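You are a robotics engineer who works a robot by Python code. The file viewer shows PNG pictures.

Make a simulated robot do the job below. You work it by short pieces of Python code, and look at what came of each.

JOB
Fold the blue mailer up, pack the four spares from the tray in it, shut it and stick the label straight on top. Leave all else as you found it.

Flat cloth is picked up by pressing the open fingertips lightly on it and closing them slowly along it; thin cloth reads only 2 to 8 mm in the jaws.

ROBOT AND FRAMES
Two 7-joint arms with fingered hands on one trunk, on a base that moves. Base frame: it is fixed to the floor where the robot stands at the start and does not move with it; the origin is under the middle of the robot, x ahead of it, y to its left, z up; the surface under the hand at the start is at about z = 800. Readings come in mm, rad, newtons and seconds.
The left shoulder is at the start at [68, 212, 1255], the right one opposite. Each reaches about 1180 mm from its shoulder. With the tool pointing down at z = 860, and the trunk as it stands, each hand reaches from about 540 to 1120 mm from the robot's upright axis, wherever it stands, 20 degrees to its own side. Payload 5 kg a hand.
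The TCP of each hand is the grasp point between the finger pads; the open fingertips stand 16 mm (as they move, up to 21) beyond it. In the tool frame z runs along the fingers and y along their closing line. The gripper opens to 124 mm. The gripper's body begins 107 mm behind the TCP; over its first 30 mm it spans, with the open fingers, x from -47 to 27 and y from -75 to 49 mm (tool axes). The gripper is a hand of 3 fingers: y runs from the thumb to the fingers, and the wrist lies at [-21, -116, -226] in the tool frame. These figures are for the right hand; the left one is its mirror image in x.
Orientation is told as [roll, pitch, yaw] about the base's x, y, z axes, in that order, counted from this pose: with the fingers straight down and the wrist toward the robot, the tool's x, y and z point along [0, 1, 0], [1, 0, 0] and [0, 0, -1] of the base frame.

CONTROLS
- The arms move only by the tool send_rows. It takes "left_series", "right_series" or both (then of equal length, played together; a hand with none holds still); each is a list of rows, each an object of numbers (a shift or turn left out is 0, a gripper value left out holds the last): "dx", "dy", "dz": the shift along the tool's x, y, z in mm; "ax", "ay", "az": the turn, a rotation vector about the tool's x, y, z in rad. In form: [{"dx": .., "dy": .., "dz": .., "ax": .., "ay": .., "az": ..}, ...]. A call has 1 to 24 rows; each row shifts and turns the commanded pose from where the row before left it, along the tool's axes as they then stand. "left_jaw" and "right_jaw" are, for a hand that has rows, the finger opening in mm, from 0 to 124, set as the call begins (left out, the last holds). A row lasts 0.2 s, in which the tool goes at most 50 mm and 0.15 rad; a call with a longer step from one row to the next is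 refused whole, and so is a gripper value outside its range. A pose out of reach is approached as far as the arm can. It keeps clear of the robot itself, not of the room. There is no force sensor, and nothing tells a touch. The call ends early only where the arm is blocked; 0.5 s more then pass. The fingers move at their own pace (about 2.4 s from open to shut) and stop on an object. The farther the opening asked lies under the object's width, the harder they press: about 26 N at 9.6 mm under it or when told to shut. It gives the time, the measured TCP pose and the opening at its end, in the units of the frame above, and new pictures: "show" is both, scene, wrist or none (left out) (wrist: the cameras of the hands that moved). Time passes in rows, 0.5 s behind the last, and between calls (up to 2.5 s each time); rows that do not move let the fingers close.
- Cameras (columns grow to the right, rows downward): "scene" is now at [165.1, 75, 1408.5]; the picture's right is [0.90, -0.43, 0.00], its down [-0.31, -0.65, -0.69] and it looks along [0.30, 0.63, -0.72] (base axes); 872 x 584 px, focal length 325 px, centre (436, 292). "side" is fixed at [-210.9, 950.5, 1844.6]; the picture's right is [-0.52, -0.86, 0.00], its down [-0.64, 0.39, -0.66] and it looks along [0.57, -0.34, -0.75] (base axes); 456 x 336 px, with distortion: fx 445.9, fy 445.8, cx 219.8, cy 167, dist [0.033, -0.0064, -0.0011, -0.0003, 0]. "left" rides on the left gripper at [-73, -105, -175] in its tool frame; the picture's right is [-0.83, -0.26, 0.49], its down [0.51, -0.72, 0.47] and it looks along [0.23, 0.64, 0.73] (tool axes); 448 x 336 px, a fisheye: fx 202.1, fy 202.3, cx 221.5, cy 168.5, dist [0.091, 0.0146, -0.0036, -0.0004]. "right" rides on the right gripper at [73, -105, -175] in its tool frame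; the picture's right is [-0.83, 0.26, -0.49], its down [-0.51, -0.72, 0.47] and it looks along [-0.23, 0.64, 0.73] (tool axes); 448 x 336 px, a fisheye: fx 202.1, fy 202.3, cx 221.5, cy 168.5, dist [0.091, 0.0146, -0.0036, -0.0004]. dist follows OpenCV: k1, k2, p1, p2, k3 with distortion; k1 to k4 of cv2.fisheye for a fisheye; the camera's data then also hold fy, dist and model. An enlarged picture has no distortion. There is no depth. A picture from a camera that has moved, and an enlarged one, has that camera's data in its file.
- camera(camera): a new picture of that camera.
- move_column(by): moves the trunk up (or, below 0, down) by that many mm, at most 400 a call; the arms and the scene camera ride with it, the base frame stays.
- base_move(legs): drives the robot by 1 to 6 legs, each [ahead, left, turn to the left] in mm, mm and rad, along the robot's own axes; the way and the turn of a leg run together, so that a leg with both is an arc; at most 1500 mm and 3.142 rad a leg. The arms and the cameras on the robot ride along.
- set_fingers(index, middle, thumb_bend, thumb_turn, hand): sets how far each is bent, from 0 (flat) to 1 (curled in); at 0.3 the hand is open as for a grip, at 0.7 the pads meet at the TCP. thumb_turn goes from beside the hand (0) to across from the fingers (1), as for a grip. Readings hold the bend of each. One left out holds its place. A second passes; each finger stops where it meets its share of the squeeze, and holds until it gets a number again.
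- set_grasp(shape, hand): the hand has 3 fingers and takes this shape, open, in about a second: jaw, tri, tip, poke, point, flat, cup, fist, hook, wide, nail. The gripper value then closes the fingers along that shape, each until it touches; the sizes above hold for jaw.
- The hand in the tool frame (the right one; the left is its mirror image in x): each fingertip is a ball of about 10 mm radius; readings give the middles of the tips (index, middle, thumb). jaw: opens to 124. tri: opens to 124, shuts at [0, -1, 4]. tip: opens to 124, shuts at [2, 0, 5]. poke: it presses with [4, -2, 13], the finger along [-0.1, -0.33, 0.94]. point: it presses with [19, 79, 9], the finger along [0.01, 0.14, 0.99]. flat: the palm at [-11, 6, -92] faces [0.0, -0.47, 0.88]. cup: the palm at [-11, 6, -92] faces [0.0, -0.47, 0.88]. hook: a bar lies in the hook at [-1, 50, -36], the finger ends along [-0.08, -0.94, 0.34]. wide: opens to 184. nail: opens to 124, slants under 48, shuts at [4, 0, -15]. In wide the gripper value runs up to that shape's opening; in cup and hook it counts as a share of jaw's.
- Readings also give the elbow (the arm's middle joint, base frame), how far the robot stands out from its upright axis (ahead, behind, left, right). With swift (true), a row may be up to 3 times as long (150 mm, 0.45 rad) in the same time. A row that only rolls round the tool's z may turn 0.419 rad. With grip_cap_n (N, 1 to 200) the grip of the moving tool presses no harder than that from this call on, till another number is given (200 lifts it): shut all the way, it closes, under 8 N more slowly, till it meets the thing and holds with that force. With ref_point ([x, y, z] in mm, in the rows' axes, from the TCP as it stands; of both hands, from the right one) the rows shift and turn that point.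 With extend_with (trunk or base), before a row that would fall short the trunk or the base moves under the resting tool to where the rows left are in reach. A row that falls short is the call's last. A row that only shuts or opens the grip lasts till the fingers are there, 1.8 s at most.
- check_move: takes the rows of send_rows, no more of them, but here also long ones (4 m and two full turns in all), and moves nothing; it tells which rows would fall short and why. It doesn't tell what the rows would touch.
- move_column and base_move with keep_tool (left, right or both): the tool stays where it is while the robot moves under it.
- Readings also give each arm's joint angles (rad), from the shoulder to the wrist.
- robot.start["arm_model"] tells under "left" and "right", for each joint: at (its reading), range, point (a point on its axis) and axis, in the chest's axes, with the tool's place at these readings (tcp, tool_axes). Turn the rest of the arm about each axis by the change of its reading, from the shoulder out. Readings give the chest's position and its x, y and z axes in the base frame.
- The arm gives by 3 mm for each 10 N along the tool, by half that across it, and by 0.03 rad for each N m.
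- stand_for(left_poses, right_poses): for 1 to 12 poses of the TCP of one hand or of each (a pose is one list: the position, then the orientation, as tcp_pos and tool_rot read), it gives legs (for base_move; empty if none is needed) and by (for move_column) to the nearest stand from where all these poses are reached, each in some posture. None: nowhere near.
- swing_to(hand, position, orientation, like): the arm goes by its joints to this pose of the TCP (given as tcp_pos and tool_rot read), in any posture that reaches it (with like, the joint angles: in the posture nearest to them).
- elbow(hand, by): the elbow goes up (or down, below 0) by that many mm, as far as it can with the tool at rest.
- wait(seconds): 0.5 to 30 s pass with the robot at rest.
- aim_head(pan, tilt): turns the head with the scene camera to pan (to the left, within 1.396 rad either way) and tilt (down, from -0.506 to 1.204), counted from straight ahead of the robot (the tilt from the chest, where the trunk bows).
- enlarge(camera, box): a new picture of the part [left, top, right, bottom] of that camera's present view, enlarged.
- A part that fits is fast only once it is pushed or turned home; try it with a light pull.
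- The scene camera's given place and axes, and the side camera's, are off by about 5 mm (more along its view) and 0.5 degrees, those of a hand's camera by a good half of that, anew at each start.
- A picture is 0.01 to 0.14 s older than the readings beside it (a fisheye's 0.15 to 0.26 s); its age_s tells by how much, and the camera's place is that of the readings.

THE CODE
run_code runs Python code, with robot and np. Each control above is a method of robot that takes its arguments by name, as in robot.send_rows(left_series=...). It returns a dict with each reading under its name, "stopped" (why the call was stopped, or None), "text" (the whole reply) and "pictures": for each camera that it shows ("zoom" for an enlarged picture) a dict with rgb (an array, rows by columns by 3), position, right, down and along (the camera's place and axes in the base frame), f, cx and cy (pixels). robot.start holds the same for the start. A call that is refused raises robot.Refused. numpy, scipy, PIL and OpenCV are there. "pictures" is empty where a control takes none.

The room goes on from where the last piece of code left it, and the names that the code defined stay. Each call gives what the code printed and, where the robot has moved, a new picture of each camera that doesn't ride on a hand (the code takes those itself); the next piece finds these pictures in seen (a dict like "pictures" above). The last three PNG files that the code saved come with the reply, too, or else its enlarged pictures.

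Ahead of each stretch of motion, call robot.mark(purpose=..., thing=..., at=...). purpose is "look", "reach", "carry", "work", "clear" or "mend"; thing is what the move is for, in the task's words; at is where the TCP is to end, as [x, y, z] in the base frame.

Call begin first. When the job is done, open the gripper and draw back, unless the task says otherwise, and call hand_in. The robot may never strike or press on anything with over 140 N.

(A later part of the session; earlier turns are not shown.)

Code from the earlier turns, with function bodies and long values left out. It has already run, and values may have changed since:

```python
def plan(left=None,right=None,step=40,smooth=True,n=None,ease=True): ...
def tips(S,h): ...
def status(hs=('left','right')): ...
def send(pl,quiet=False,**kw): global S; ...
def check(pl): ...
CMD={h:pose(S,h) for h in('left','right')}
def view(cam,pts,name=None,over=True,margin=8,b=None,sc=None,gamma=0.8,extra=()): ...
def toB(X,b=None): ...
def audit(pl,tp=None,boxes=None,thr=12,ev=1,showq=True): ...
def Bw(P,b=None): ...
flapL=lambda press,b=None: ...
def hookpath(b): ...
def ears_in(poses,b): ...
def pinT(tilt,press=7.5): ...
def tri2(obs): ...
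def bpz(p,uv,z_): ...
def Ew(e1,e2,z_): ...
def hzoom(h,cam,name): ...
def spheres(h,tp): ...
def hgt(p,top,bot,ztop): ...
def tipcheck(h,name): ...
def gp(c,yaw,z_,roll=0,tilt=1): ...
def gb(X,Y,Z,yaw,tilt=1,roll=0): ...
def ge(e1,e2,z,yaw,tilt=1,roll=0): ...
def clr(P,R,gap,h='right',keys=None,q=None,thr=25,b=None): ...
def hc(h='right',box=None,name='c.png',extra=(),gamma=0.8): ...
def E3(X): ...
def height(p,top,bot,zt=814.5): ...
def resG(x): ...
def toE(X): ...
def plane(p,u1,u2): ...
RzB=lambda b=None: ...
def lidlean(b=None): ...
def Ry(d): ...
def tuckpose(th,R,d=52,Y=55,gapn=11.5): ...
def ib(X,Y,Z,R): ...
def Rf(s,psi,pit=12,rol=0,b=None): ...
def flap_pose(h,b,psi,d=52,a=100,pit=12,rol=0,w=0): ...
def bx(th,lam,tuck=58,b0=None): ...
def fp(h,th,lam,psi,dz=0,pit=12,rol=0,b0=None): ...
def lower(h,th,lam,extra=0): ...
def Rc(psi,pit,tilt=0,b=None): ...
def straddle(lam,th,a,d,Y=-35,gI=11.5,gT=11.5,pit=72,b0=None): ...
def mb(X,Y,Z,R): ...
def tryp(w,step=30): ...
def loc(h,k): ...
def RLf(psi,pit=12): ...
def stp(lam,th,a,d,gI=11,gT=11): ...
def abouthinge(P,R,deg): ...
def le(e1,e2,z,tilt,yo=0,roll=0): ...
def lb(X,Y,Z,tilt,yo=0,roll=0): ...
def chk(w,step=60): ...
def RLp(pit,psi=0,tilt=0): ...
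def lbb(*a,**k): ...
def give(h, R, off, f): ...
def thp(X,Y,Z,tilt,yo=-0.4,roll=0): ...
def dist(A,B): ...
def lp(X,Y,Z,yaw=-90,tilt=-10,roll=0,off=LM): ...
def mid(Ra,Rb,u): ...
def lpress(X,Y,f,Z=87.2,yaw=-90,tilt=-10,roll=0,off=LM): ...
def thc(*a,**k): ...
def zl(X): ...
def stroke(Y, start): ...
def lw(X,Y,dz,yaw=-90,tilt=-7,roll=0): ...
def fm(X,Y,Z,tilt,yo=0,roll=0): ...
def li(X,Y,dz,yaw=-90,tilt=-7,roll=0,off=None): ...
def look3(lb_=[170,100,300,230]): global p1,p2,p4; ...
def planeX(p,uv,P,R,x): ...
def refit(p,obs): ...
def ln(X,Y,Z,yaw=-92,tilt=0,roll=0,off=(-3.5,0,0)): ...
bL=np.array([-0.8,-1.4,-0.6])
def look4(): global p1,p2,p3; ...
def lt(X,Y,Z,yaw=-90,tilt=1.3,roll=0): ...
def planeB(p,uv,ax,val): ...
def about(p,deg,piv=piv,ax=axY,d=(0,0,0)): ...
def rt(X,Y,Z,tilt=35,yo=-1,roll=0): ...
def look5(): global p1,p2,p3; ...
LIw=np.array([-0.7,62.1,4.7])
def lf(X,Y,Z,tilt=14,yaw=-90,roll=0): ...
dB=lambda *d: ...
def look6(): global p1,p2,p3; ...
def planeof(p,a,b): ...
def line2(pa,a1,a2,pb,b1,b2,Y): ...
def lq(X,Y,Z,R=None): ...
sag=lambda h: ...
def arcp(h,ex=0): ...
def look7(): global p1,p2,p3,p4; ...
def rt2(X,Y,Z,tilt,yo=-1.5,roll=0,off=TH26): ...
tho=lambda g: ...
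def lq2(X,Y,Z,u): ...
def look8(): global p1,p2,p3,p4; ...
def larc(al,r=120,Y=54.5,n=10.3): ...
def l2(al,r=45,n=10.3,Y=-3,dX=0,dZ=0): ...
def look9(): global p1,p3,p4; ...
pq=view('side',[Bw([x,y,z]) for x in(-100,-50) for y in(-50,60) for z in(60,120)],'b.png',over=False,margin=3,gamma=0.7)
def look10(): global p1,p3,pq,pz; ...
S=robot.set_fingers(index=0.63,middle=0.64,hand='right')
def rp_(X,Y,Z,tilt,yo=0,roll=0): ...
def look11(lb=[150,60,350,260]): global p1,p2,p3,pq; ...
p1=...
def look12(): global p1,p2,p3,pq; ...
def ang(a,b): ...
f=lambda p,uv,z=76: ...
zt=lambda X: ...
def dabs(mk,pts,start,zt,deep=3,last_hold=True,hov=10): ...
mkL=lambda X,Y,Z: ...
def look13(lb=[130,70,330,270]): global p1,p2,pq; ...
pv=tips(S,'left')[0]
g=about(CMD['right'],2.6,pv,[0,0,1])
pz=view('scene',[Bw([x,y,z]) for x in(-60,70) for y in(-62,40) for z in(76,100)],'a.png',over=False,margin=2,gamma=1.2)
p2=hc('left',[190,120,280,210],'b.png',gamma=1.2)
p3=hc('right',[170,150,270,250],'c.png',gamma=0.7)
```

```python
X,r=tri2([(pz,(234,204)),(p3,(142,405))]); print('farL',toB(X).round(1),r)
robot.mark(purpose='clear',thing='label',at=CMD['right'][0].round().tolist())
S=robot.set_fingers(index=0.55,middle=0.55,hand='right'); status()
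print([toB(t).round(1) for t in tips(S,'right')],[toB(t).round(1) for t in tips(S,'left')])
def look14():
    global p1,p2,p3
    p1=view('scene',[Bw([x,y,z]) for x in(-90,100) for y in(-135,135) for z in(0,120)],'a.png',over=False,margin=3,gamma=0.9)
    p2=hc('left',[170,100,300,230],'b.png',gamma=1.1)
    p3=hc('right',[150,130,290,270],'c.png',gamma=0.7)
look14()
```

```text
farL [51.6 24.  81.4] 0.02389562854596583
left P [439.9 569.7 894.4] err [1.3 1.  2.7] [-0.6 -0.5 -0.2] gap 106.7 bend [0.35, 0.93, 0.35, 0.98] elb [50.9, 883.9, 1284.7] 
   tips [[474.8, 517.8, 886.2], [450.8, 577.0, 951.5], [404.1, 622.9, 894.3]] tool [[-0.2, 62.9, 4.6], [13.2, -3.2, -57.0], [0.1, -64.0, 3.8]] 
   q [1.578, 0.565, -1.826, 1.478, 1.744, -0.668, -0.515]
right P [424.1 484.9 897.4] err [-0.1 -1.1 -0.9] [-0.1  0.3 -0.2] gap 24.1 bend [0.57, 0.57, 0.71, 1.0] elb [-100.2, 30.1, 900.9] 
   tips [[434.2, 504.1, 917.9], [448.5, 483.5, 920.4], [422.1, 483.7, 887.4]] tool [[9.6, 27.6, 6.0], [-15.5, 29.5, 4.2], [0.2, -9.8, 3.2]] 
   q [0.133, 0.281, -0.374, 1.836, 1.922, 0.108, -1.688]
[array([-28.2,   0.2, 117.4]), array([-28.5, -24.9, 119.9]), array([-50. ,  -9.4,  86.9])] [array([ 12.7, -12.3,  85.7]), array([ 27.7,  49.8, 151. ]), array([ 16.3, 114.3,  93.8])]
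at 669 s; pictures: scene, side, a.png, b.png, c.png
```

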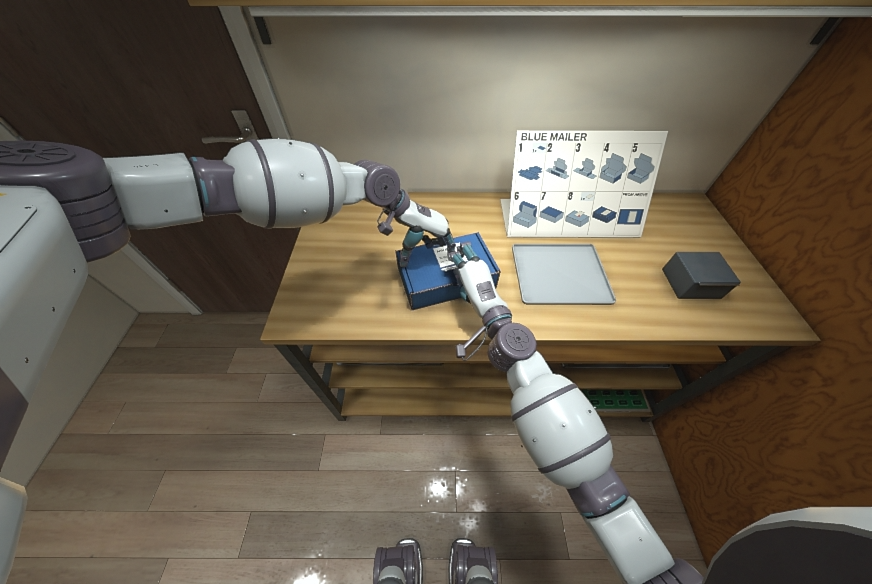

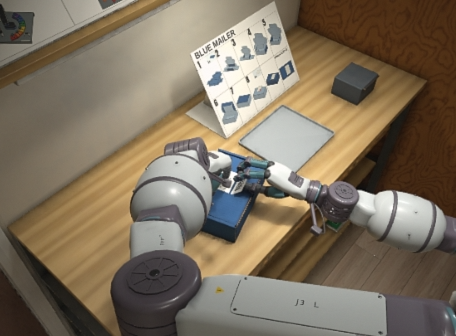

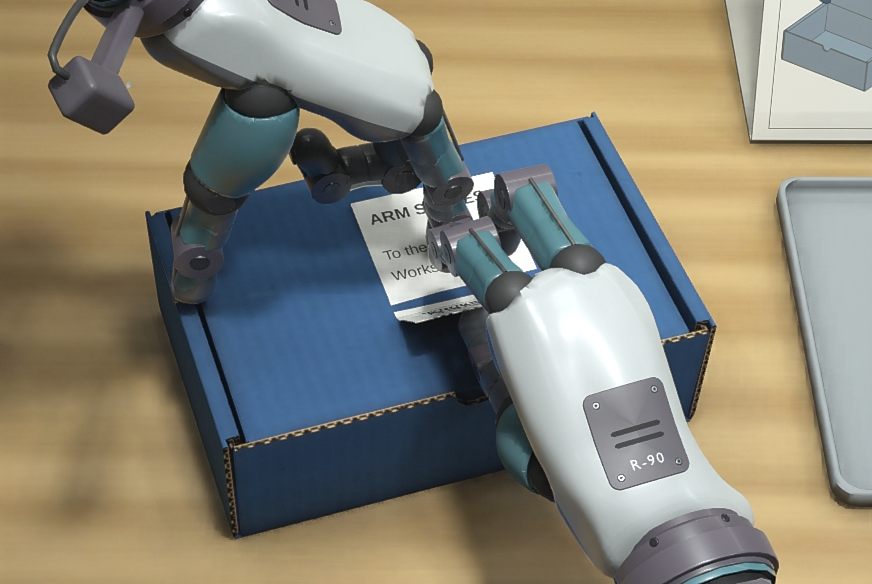

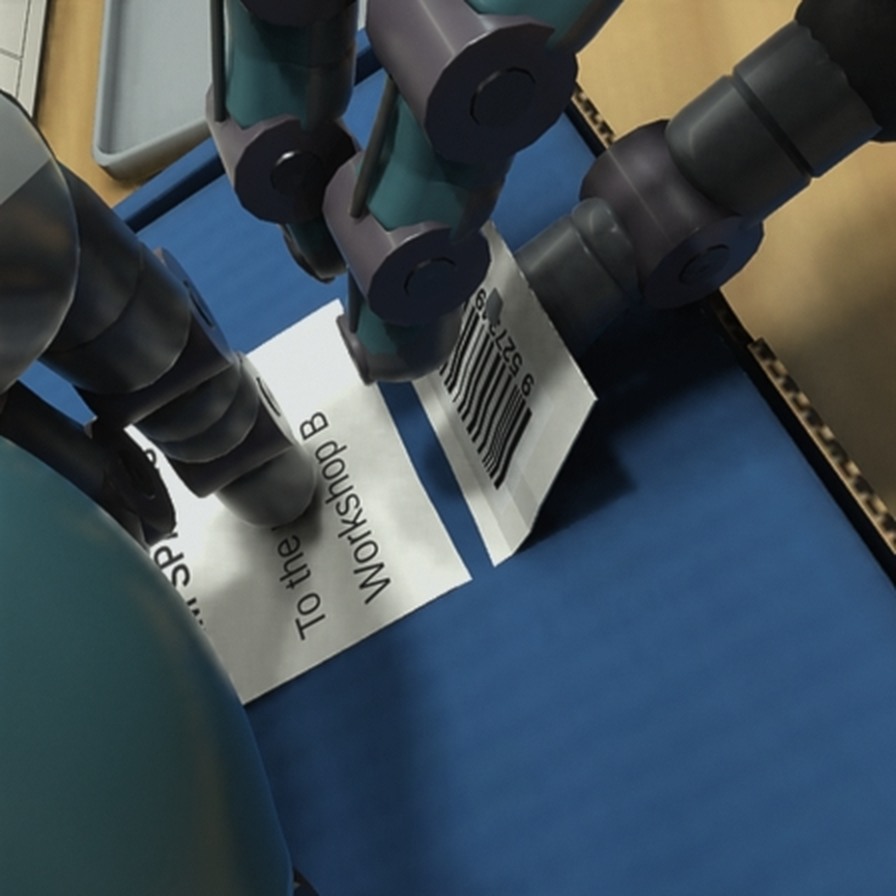

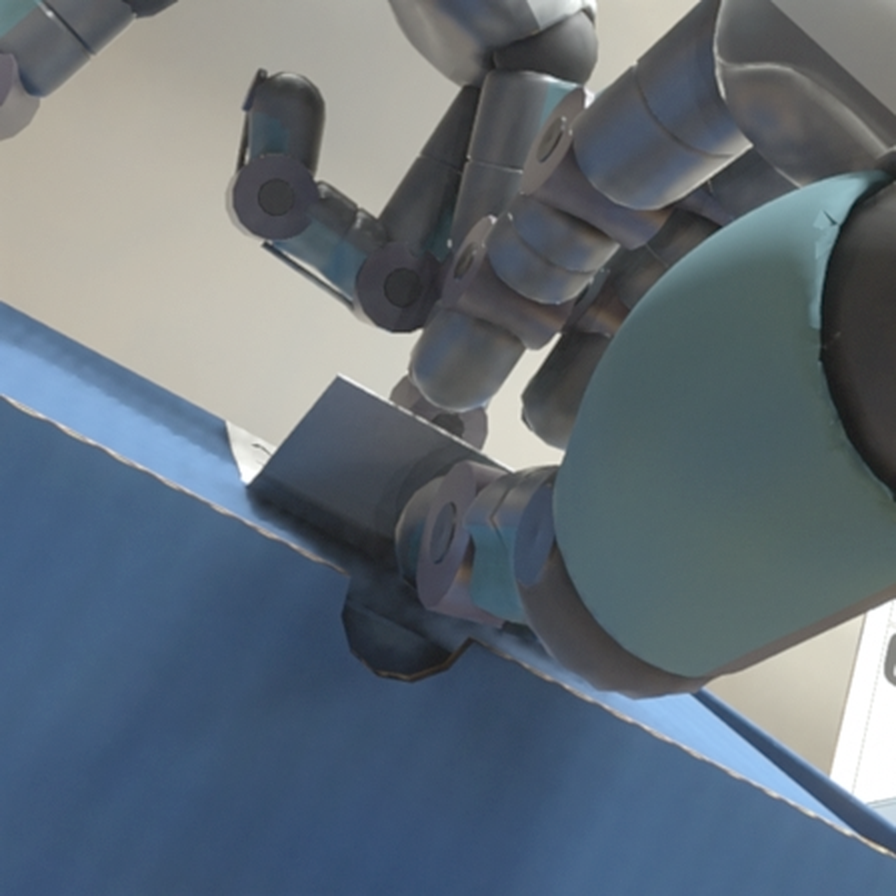

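```python
P,R=CMD['right']; tb=P+R@np.array([0.2,-9.8,3.2]); ax=R[:,0]
def roll(deg,dx,dz):
    g=about((P,R),deg,tb,ax); return (g[0]+dB(dx,0,dz),g[1])
w=[roll(11,-2.5,0.5),roll(21,-8,1.5)]
print([np.degrees(np.arccos(-g[1][2,2])).round(1) for g in w])
pl=plan(right=w,n=6); check(pl); audit(pl,thr=-100)
```

```text
[np.float64(48.0), np.float64(38.0)]
6 rows: every row is in reach
right fingertips at the last pose, as now bent (base frame): [[436.0, 506.0, 911.0], [451.0, 486.0, 913.0], [416.0, 479.0, 890.0]]
0 hands 12 index/middle
1 hands 11 index/middle
2 hands 11 index/middle
3 hands 10 index/middle
4 hands 10 index/middle
5 hands 9 index/middle
right q end [ 0.52  0.68 -0.88  1.97  2.77  0.68 -2.01] min margin 0.1 j 5 elb [  82.  -81. 1007.]
at 669 s; pictures: scene, side
```

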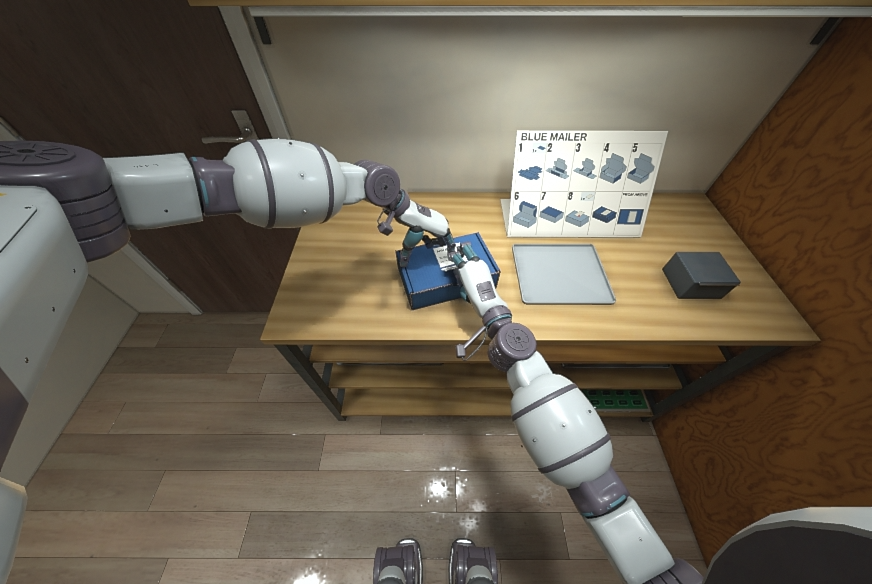

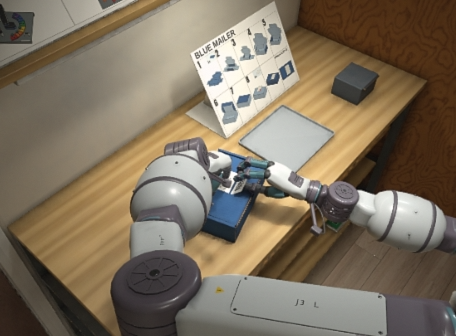

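```python
P_,R_=CMD['left']
pl=plan(right=w,n=9); pl['left']=[(P_+dB(0,0,-1.5),R_)]*9
robot.mark(purpose='clear',thing='label',at=w[-1][0].round().tolist())
send(pl); print([toB(t).round(1) for t in tips(S,'right')],[toB(t).round(1) for t in tips(S,'left')])
look14()
```

```text
right P [420.3 483.  897.1] err [-0.2 -0.4 -1.2] [ 0.1  0.1 -0.2] gap 24.6 bend [0.57, 0.57, 0.71, 1.0] elb [82.7, -81.2, 1004.7] 
   tips [[435.3, 506.8, 910.6], [450.3, 485.7, 911.9], [415.5, 479.8, 888.5]] tool [[10.4, 28.9, 5.5], [-15.5, 29.5, 4.2], [0.2, -9.8, 3.2]] 
   q [0.515, 0.677, -0.878, 1.97, 2.763, 0.682, -2.012]
left P [439.4 570.2 894.2] err [0.8 1.5 4. ] [-1.  -0.8 -0. ] gap 108.0 bend [0.36, 0.93, 0.35, 0.98] elb [46.7, 886.8, 1280.4] 
   tips [[474.4, 519.0, 886.4], [450.0, 578.0, 951.3], [403.4, 623.2, 893.5]] tool [[0.1, 62.3, 4.8], [13.2, -3.2, -57.0], [0.1, -64.0, 3.8]] 
   q [1.574, 0.569, -1.822, 1.482, 1.744, -0.663, -0.518]
[array([-25.7,   1.7, 110.1]), array([-25.8, -24.2, 111.4]), array([-57.6,  -8.7,  88. ])] [array([ 13.1, -11. ,  85.9]), array([ 27.6,  51.1, 150.8]), array([ 16., 115.,  93.])]
at 671 s; pictures: scene, side, a.png, b.png, c.png
```

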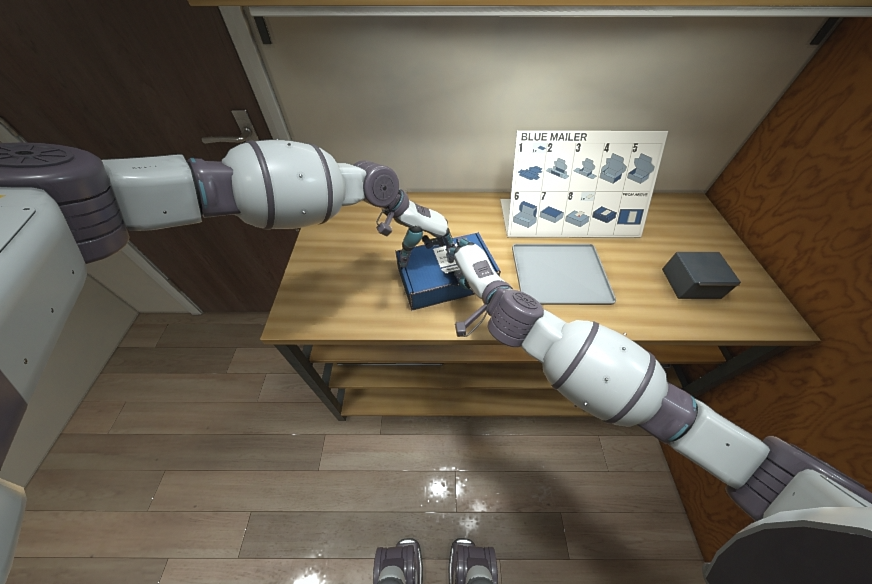

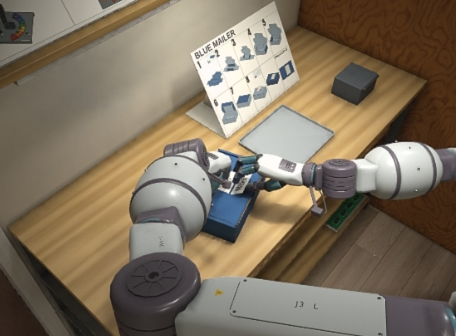

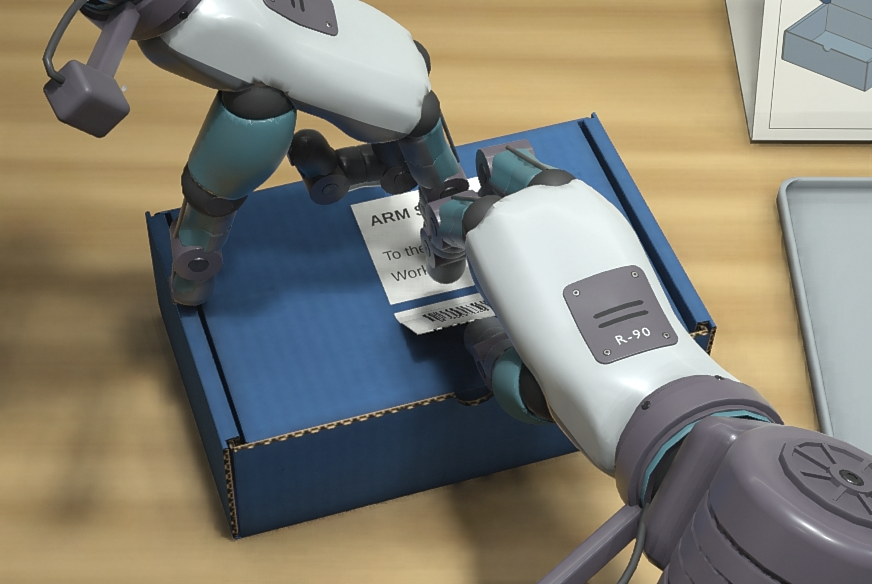

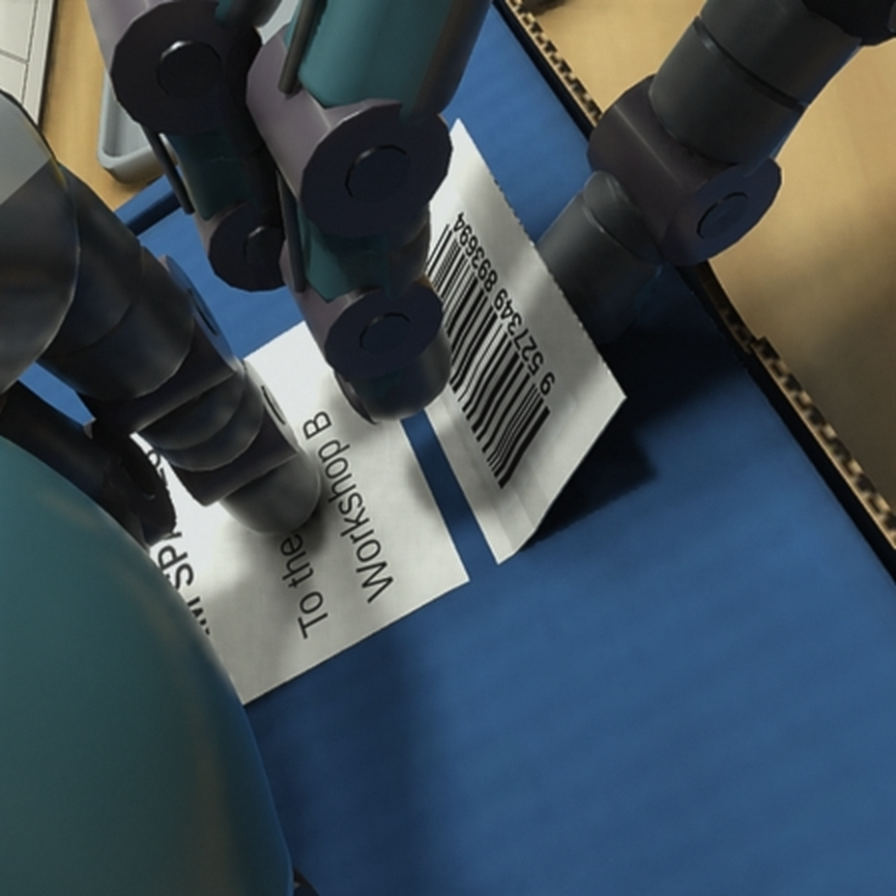

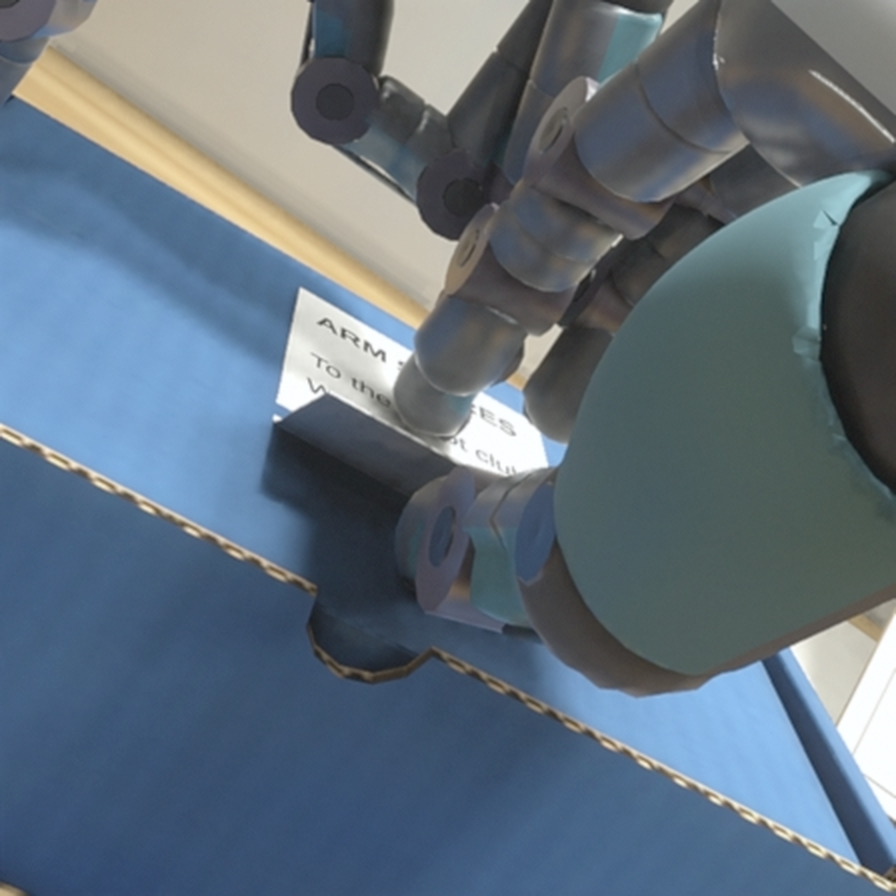

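```python
w=[roll(21,-15,1.5),roll(20,-25,2.5)]
pl=plan(right=w,n=5)
robot.mark(purpose='clear',thing='label',at=w[-1][0].round().tolist())
send(pl); print([toB(t).round(1) for t in tips(S,'right')])
look14()
```

```text
right P [407.1 473.  899.2] err [ 0.6 -0.4 -0.2] [-0.2  0.1 -0.3] gap 27.1 bend [0.55, 0.55, 0.71, 1.0] elb [70.8, -91.4, 1004.1] 
   tips [[425.5, 496.8, 914.0], [439.1, 477.4, 916.1], [403.0, 471.3, 891.5]] tool [[8.4, 31.8, 6.6], [-15.3, 32.7, 4.7], [1.0, -8.2, 3.3]] 
   q [0.476, 0.696, -0.866, 2.007, 2.721, 0.681, -1.991]
[array([-39.5,  -0.7, 113.5]), array([-39.8, -24.4, 115.6]), array([-72.7,  -8.4,  91. ])]
at 672 s; pictures: scene, side, a.png, b.png, c.png
```

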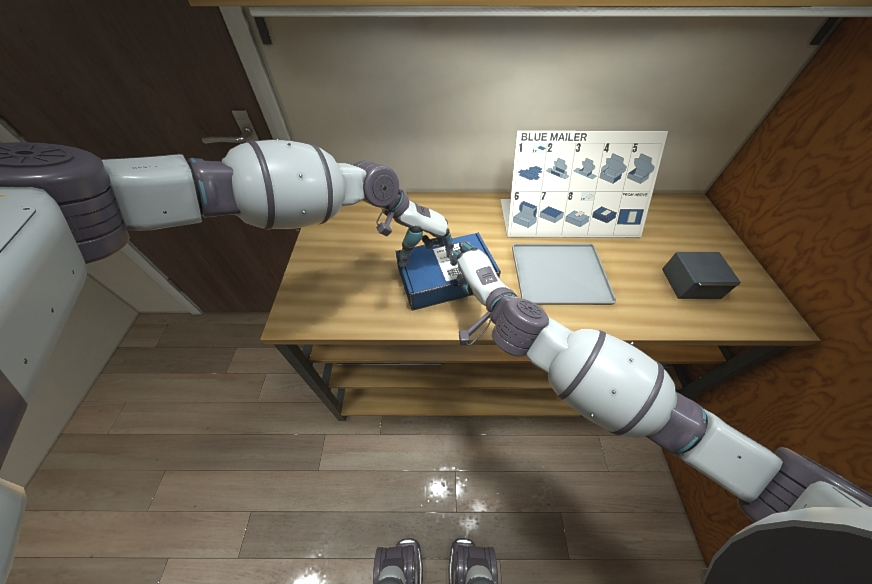

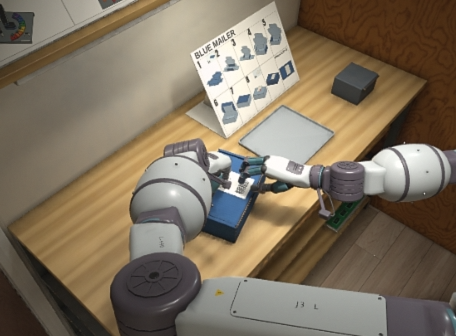

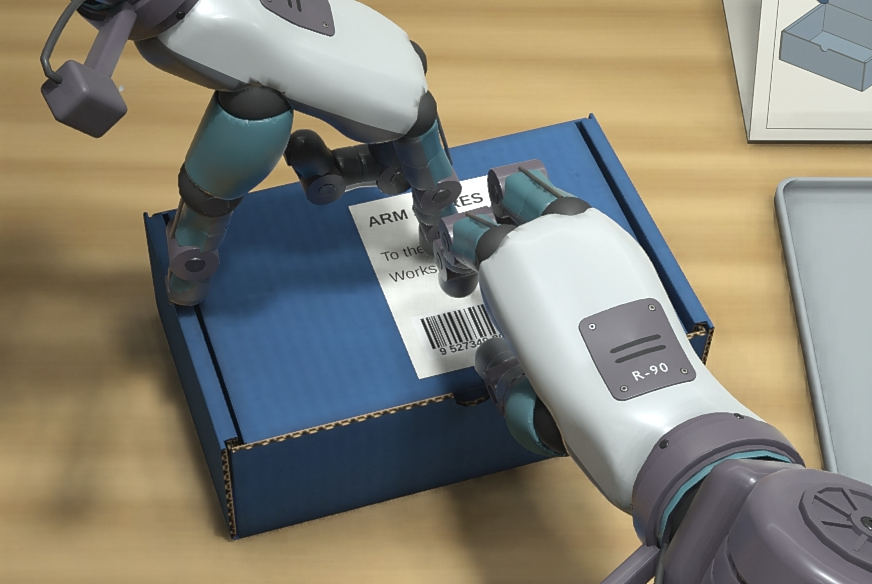

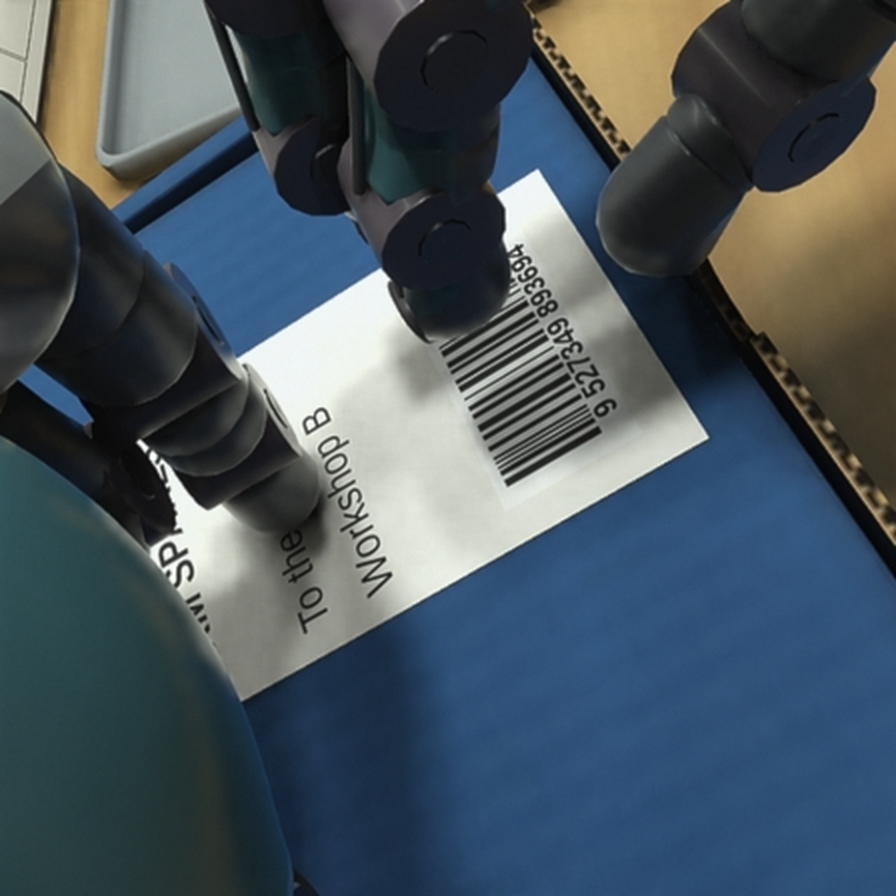

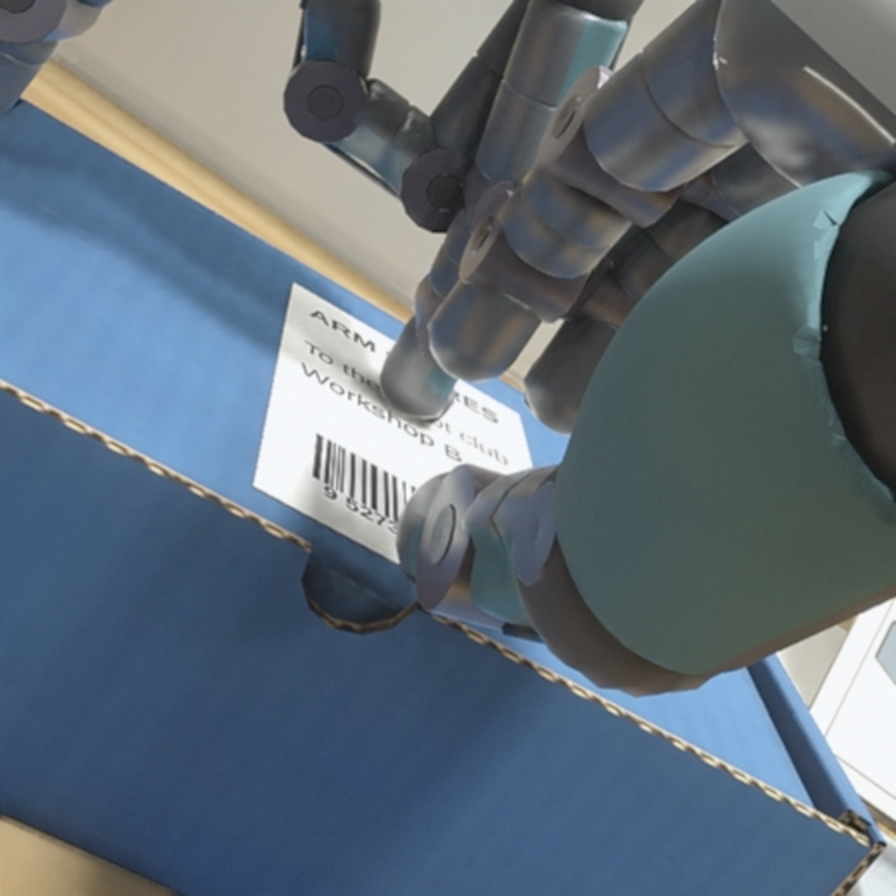

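```python
refit(p1,{'BLs':(143,213),'BRs':(592,114),'FRs':(713,327),'FLb':(234,541),'FLs':(221,442)})
a,b=f(p1,(348,206),75.7),f(p1,(418,379),73.5); print('left edge',a.round(1),b.round(1),ang(b,a))
a,b=f(p1,(164,212),76.5),f(p1,(245,444),72.5); print('lid left edge',a.round(1),b.round(1),ang(b,a))
a,b=f(p2,(709,437),73.5),f(p2,(539,169),73.5); print('near edge',a.round(1),b.round(1),ang(b,a)-90)
a,b=f(p2,(896,548),74),f(p2,(534,25),74); print('wall',a.round(1),b.round(1),ang(b,a)-90)
a,b=f(p2,(243,700),75),f(p2,(709,437),73.5); print('left edge p2',a.round(1),b.round(1),ang(b,a))
for nm,obs in {'nearL':[(p1,(418,379)),(p2,(709,437))],'nearL3':[(p1,(418,379)),(p3,(252,487))],'farL':[(p1,(348,206)),(p3,(294,283))]}.items():
    X,r=tri2(obs); print(nm,toB(X).round(1),round(r,1))
```

```text
BOX [455.9 520.6] 35.5 res 2.9
left edge [55.6 22.4 75.7] [-60.6  23.8  73.5] -0.6997326694822771
lid left edge [ 79.  113.1  76.5] [-72.2 111.9  72.5] 0.4486197073880493
near edge [-61.2  25.5  73.5] [-61.7 -49.8  73.5] -0.35461003253692525
wall [-75.4  59.3  74. ] [-77.3 -86.9  74. ] -0.7606692691251311
left edge p2 [34.6 24.2 75. ] [-61.2  25.5  73.5] -0.7790665586078818
nearL [-61.   24.5  73.2] 0.8
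nearL3 [-59.1  23.2  71.5] 0.1
farL [54.5 22.5 77. ] 0.3
at 672 s; pictures: none, as the robot has not moved
```

```python
mkL=lambda X,Y,Z: lf(X-1.5,Y,Z,-6)
def dabs(mk,pts,start,zt,deep=5,hov=11):
    cur=np.array(start,float); seq=[mk(cur[0],cur[1],zt(cur[0])+6)]
    for i,(X,Y) in enumerate(pts):
        n=max(1,int(np.ceil(np.linalg.norm(np.array([X,Y])-cur)/38)))
        for k in range(1,n+1):
            c=cur+(np.array([X,Y])-cur)*k/n; seq.append(mk(c[0],c[1],zt(c[0])+hov+(2 if k<n else 0)))
        seq+=[mk(X,Y,zt(X)+5),mk(X,Y,zt(X)-1),mk(X,Y,zt(X)-deep),mk(X,Y,zt(X)-deep)]
        if i<len(pts)-1: seq.append(mk(X,Y,zt(X)+6))
        cur=np.array([X,Y],float)
    return seq
def lcur(): c=toB(CMD['left'][0]+CMD['left'][1]@LIw+bL); return (c[0]+1.5,c[1])
print(lcur(),toB(CMD['right'][0]))
sq=dabs(mkL,[(46,-42),(29,-14.5),(46,13)],lcur(),zt)
wr=[rp_(-95,-16,118,42,0),rp_(-150,-60,165,48,-5),rp_(-200,-130,205,52,-12)]
rs=plan(right=wr,n=10)['right']; print(rs[-1][0]); rs+=[rs[-1]]*(len(sq)-len(rs))
pl={'left':sq,'right':rs}; print(len(sq)); check(pl); audit(pl,thr=-100); audit({'right':rs[:10]},thr=8,showq=False)
```

```text
(np.float64(11.825009081610128), np.float64(-13.038431301476589)) [-67.58  -9.76  98.92]
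[ 363.43  301.87 1008.27]
19
19 rows: every row is in reach
left fingertips at the last pose, as now bent (base frame): [[486.0, 560.0, 881.0], [462.0, 616.0, 950.0], [413.0, 662.0, 896.0]]
right fingertips at the last pose, as now bent (base frame): [[383.0, 319.0, 1030.0], [392.0, 297.0, 1031.0], [361.0, 301.0, 1000.0]]
0 hands 32 index/middle
left q end [ 1.59  0.57 -1.82  1.41  1.78 -0.73 -0.56] min margin 0.71 j 3 elb [  47.  886. 1288.]
right q end [ 0.03  0.92 -0.5   2.34  2.32  0.77 -1.67] min margin 0.17 j 5 elb [ -47. -217. 1060.]
0 hands 32 index/middle
at 672 s; pictures: scene, side
```

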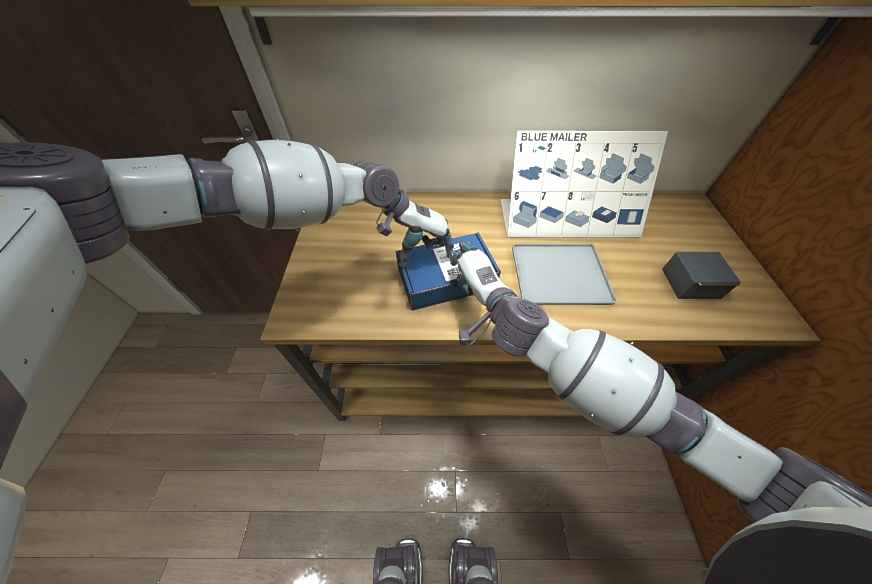

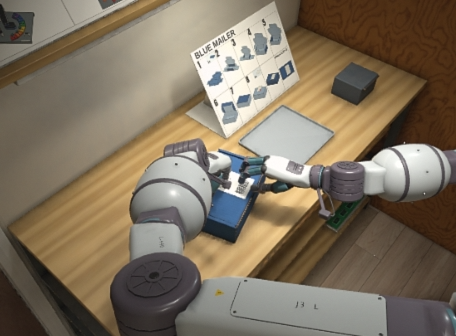

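```python
rs=plan(right=wr,n=13)['right']; rs+=[rs[-1]]*(len(sq)-len(rs))
robot.mark(purpose='work',thing='label',at=sq[-1][0].round().tolist())
k=7
send({'left':sq[:k],'right':rs[:k]},quiet=True)
send({'left':sq[k:],'right':rs[k:]},right_jaw=90,grip_cap_n=200)
print([toB(t).round(1) for t in tips(S,'left')])
def look15():
    global p1,p2,pq
    p1=view('scene',[Bw([x,y,z]) for x in(-90,100) for y in(-135,135) for z in(0,100)],'a.png',over=False,margin=3,gamma=0.9)
    p2=hc('left',[150,80,350,280],'b.png',gamma=1.1)
look15()
```

```text
left P [450.3 609.1 896.9] err [-0.1  0.4  2.7] [-0.5 -0.5  0.1] gap 105.4 bend [0.36, 0.93, 0.35, 0.98] elb [44.9, 888.1, 1288.6] 
   tips [[485.6, 559.6, 885.9], [462.1, 615.0, 954.0], [413.1, 661.3, 899.0]] tool [[-0.1, 61.5, 5.4], [13.2, -3.2, -57.0], [0.1, -64.0, 3.8]] 
   q [1.587, 0.576, -1.817, 1.417, 1.785, -0.721, -0.569]
right P [ 363.4  300.9 1008.1] err [-0.  -1.  -0.2] [-0.1  0.1 -0.2] gap 87.4 bend [0.41, 0.41, 0.42, 0.99] elb [-48.4, -214.0, 1056.7] 
   tips [[394.6, 322.7, 1047.7], [404.0, 302.2, 1048.1], [333.8, 287.6, 961.3]] tool [[7.6, 54.2, 4.8], [-14.9, 54.8, 5.0], [-0.4, -56.9, 3.4]] 
   q [0.028, 0.911, -0.487, 2.339, 2.33, 0.766, -1.681]
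[array([46.8, 14.6, 85.4]), array([ 59.9,  73.3, 153.5]), array([ 46.9, 139.4,  98.5])]
at 677 s; pictures: scene, side, a.png, b.png
```

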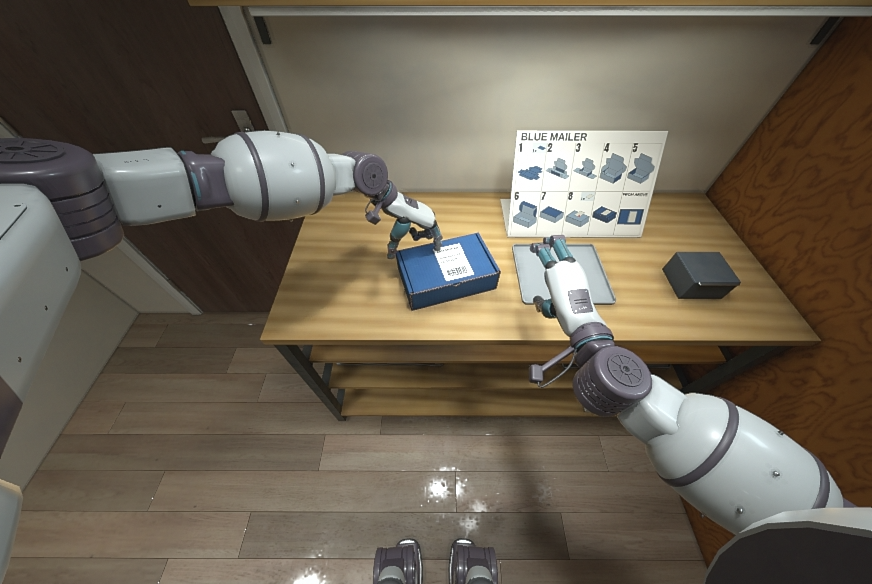

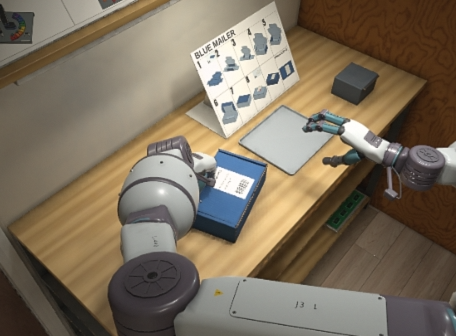

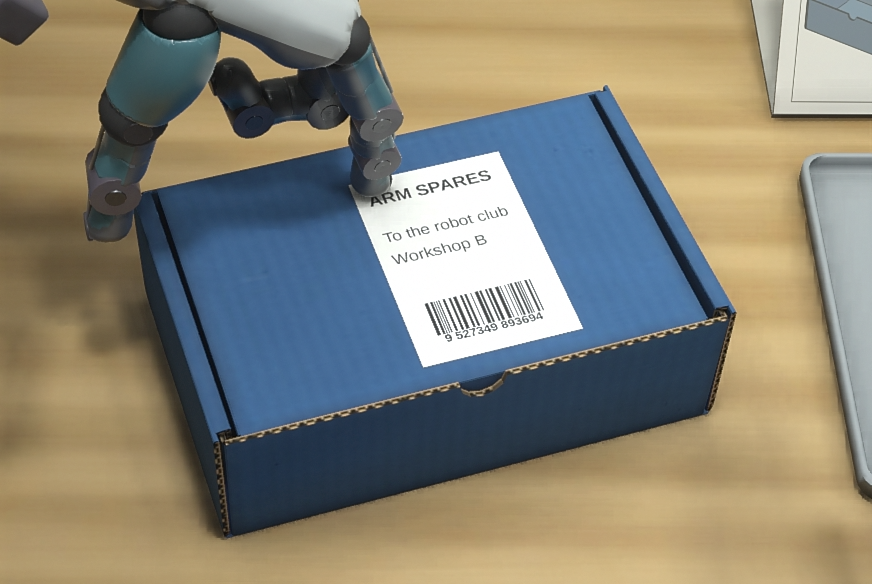

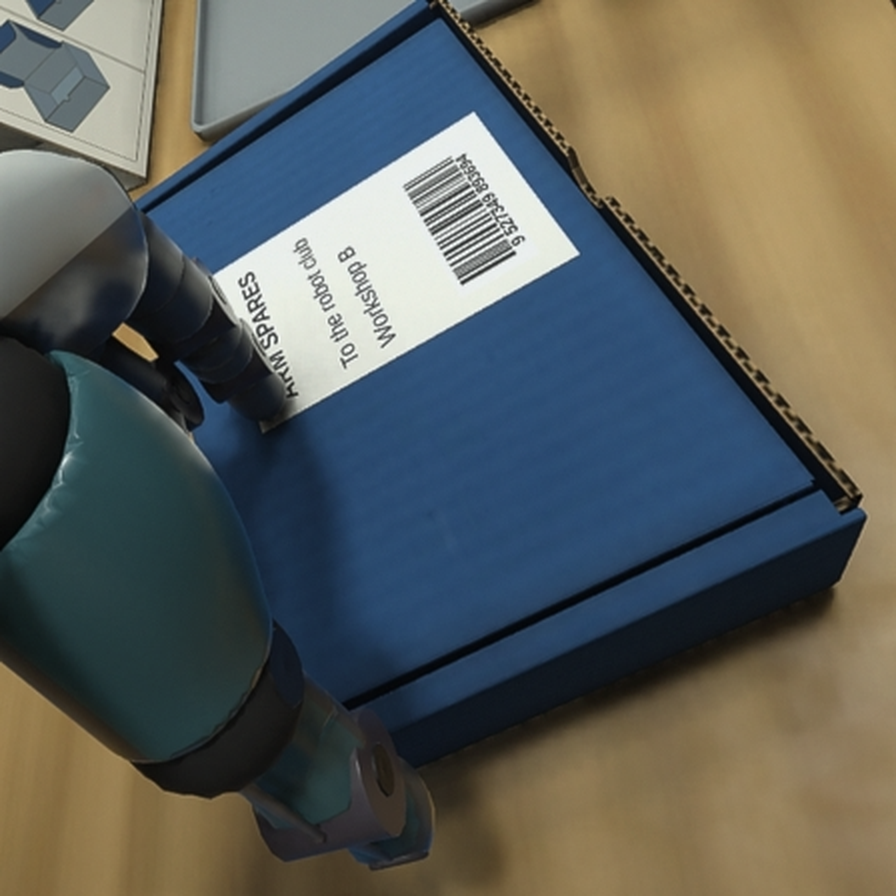

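```python
refit(p1,{'BRs':(608,86),'FRs':(735,311),'FLb':(229,539),'FLs':(214,437),'FRb':(708,415)})
C={k:f(p1,uv,z_) for k,(uv,z_) in {'fL':((349,185),76.5),'fR':((498,152),76.5),'nL':((423,368),73.7),'nR':((583,328),73.7)}.items()}
print({k:v.round(1).tolist() for k,v in C.items()},ang(C['nL'],C['fL']),ang(C['nR'],C['fR']),ang(C['fR'],C['fL'])-90,ang(C['nR'],C['nL'])-90)
print('hinge',ang(f(p1,(589,93),76.5),f(p1,(158,191),76.5))-90,'wall',ang(f(p1,(727,319),74),f(p1,(224,446),74))-90,lcur())
sq=dabs(mkL,[(9,12),(9,-42),(-11,-15),(-29,12)],lcur(),zt)
print(len(sq))
robot.mark(purpose='work',thing='label',at=sq[-1][0].round().tolist())
k=13
send({'left':sq[:k]},quiet=True); send({'left':sq[k:]})
print([toB(t).round(1) for t in tips(S,'left')])
look15()
```

```text
BOX [456.  519.7] 35.43 res 2.1
{'fL': [54.6, 23.0, 76.5], 'fR': [54.0, -53.0, 76.5], 'nL': [-60.7, 24.1, 73.7], 'nR': [-60.6, -52.6, 73.7]} -0.5637761354015266 -0.19260344528436346 -0.4332302470924816 0.14722132770501162
hinge 0.27211437854010967 wall 0.12367540368894936 (np.float64(46.452495616255426), np.float64(13.870685967574158))
25
left P [390.9 563.2 895.2] err [ 0.9 -0.3  2.9] [-0.9 -0.7  0.2] gap 106.2 bend [0.36, 0.93, 0.35, 0.98] elb [32.6, 902.2, 1307.7] 
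   tips [[427.1, 513.8, 884.7], [402.6, 569.6, 952.3], [353.6, 615.3, 896.8]] tool [[0.6, 61.9, 5.3], [13.2, -3.2, -57.0], [0.1, -64.0, 3.8]] 
   q [1.635, 0.616, -1.918, 1.635, 1.621, -0.623, -0.316]
[array([-26.9,  12. ,  84.2]), array([-14.6,  71.6, 151.8]), array([-28. , 137.3,  96.3])]
at 683 s; pictures: scene, side, a.png, b.png
```

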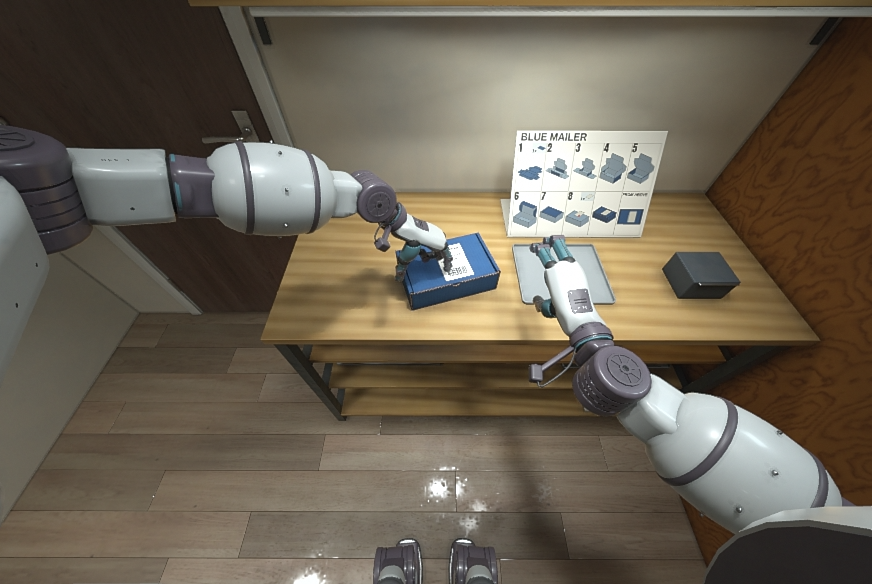

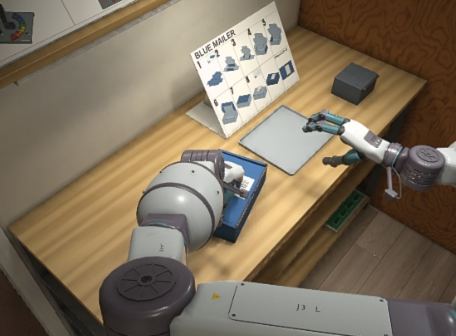

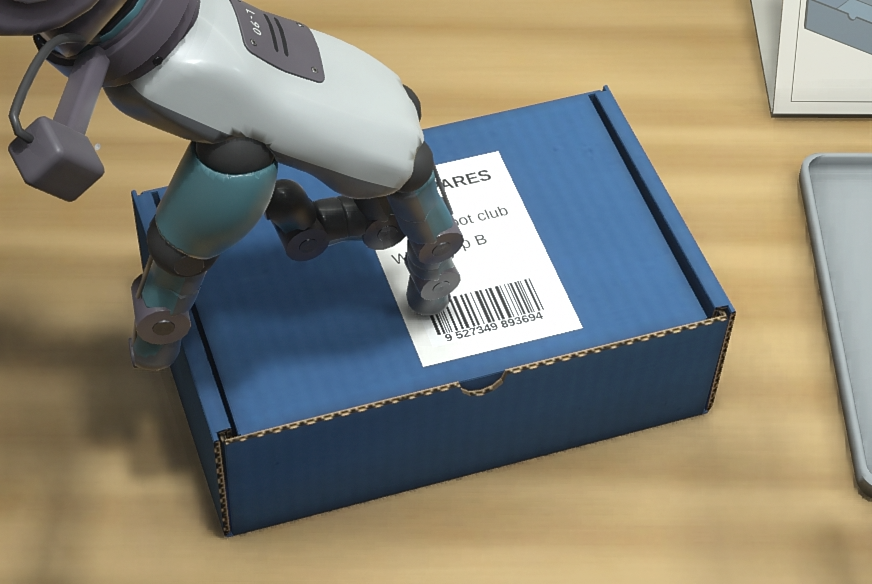

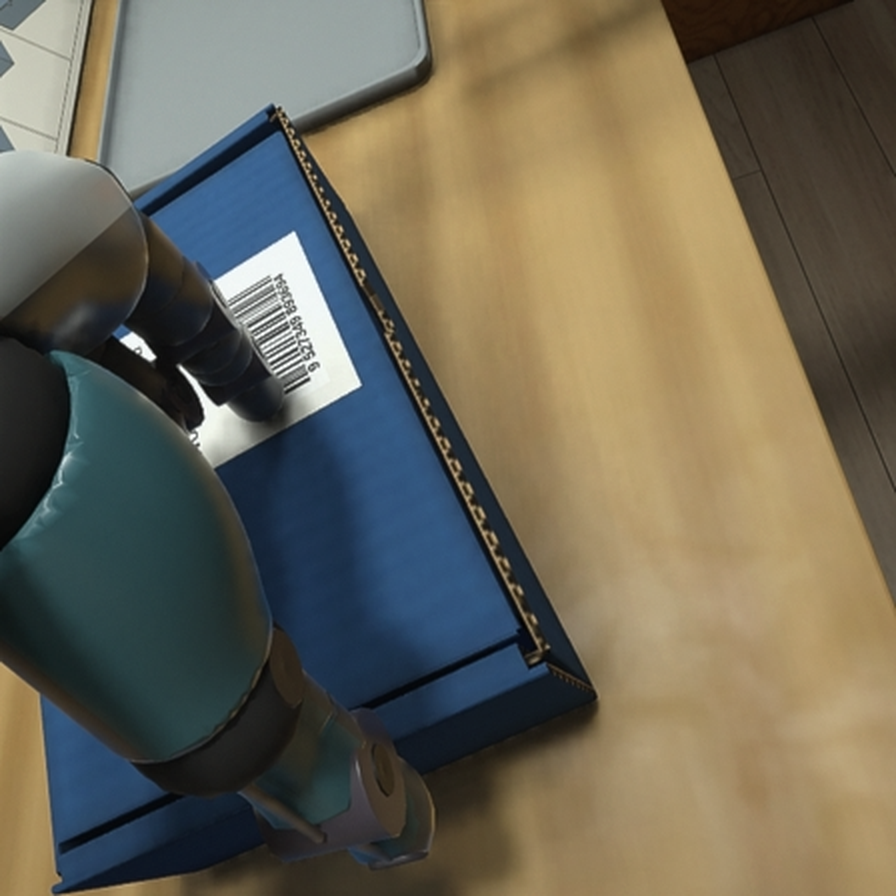

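```python
sq=dabs(mkL,[(-52,12),(-48,-15),(-52,-43),(-30,-42)],lcur(),zt)
robot.mark(purpose='work',thing='label',at=sq[-1][0].round().tolist())
print(len(sq)); send({'left':sq})
print([toB(t).round(1) for t in tips(S,'left')])
look15()
```

```text
24
left P [420.1 519.2 892.6] err [-0.4  0.3  0.3] [-1.3 -1.  -0. ] gap 105.4 bend [0.36, 0.93, 0.35, 0.98] elb [68.1, 867.0, 1302.0] 
   tips [[454.6, 469.9, 883.3], [431.5, 525.8, 949.7], [383.1, 571.5, 893.7]] tool [[-0.4, 60.7, 4.6], [13.2, -3.2, -57.0], [0.1, -64.0, 3.8]] 
   q [1.627, 0.515, -1.902, 1.559, 1.621, -0.627, -0.283]
[array([-29.9, -39.7,  82.8]), array([-16.4,  19.2, 149.2]), array([-29.4,  84.5,  93.2])]
at 688 s; pictures: scene, side, a.png, b.png
```

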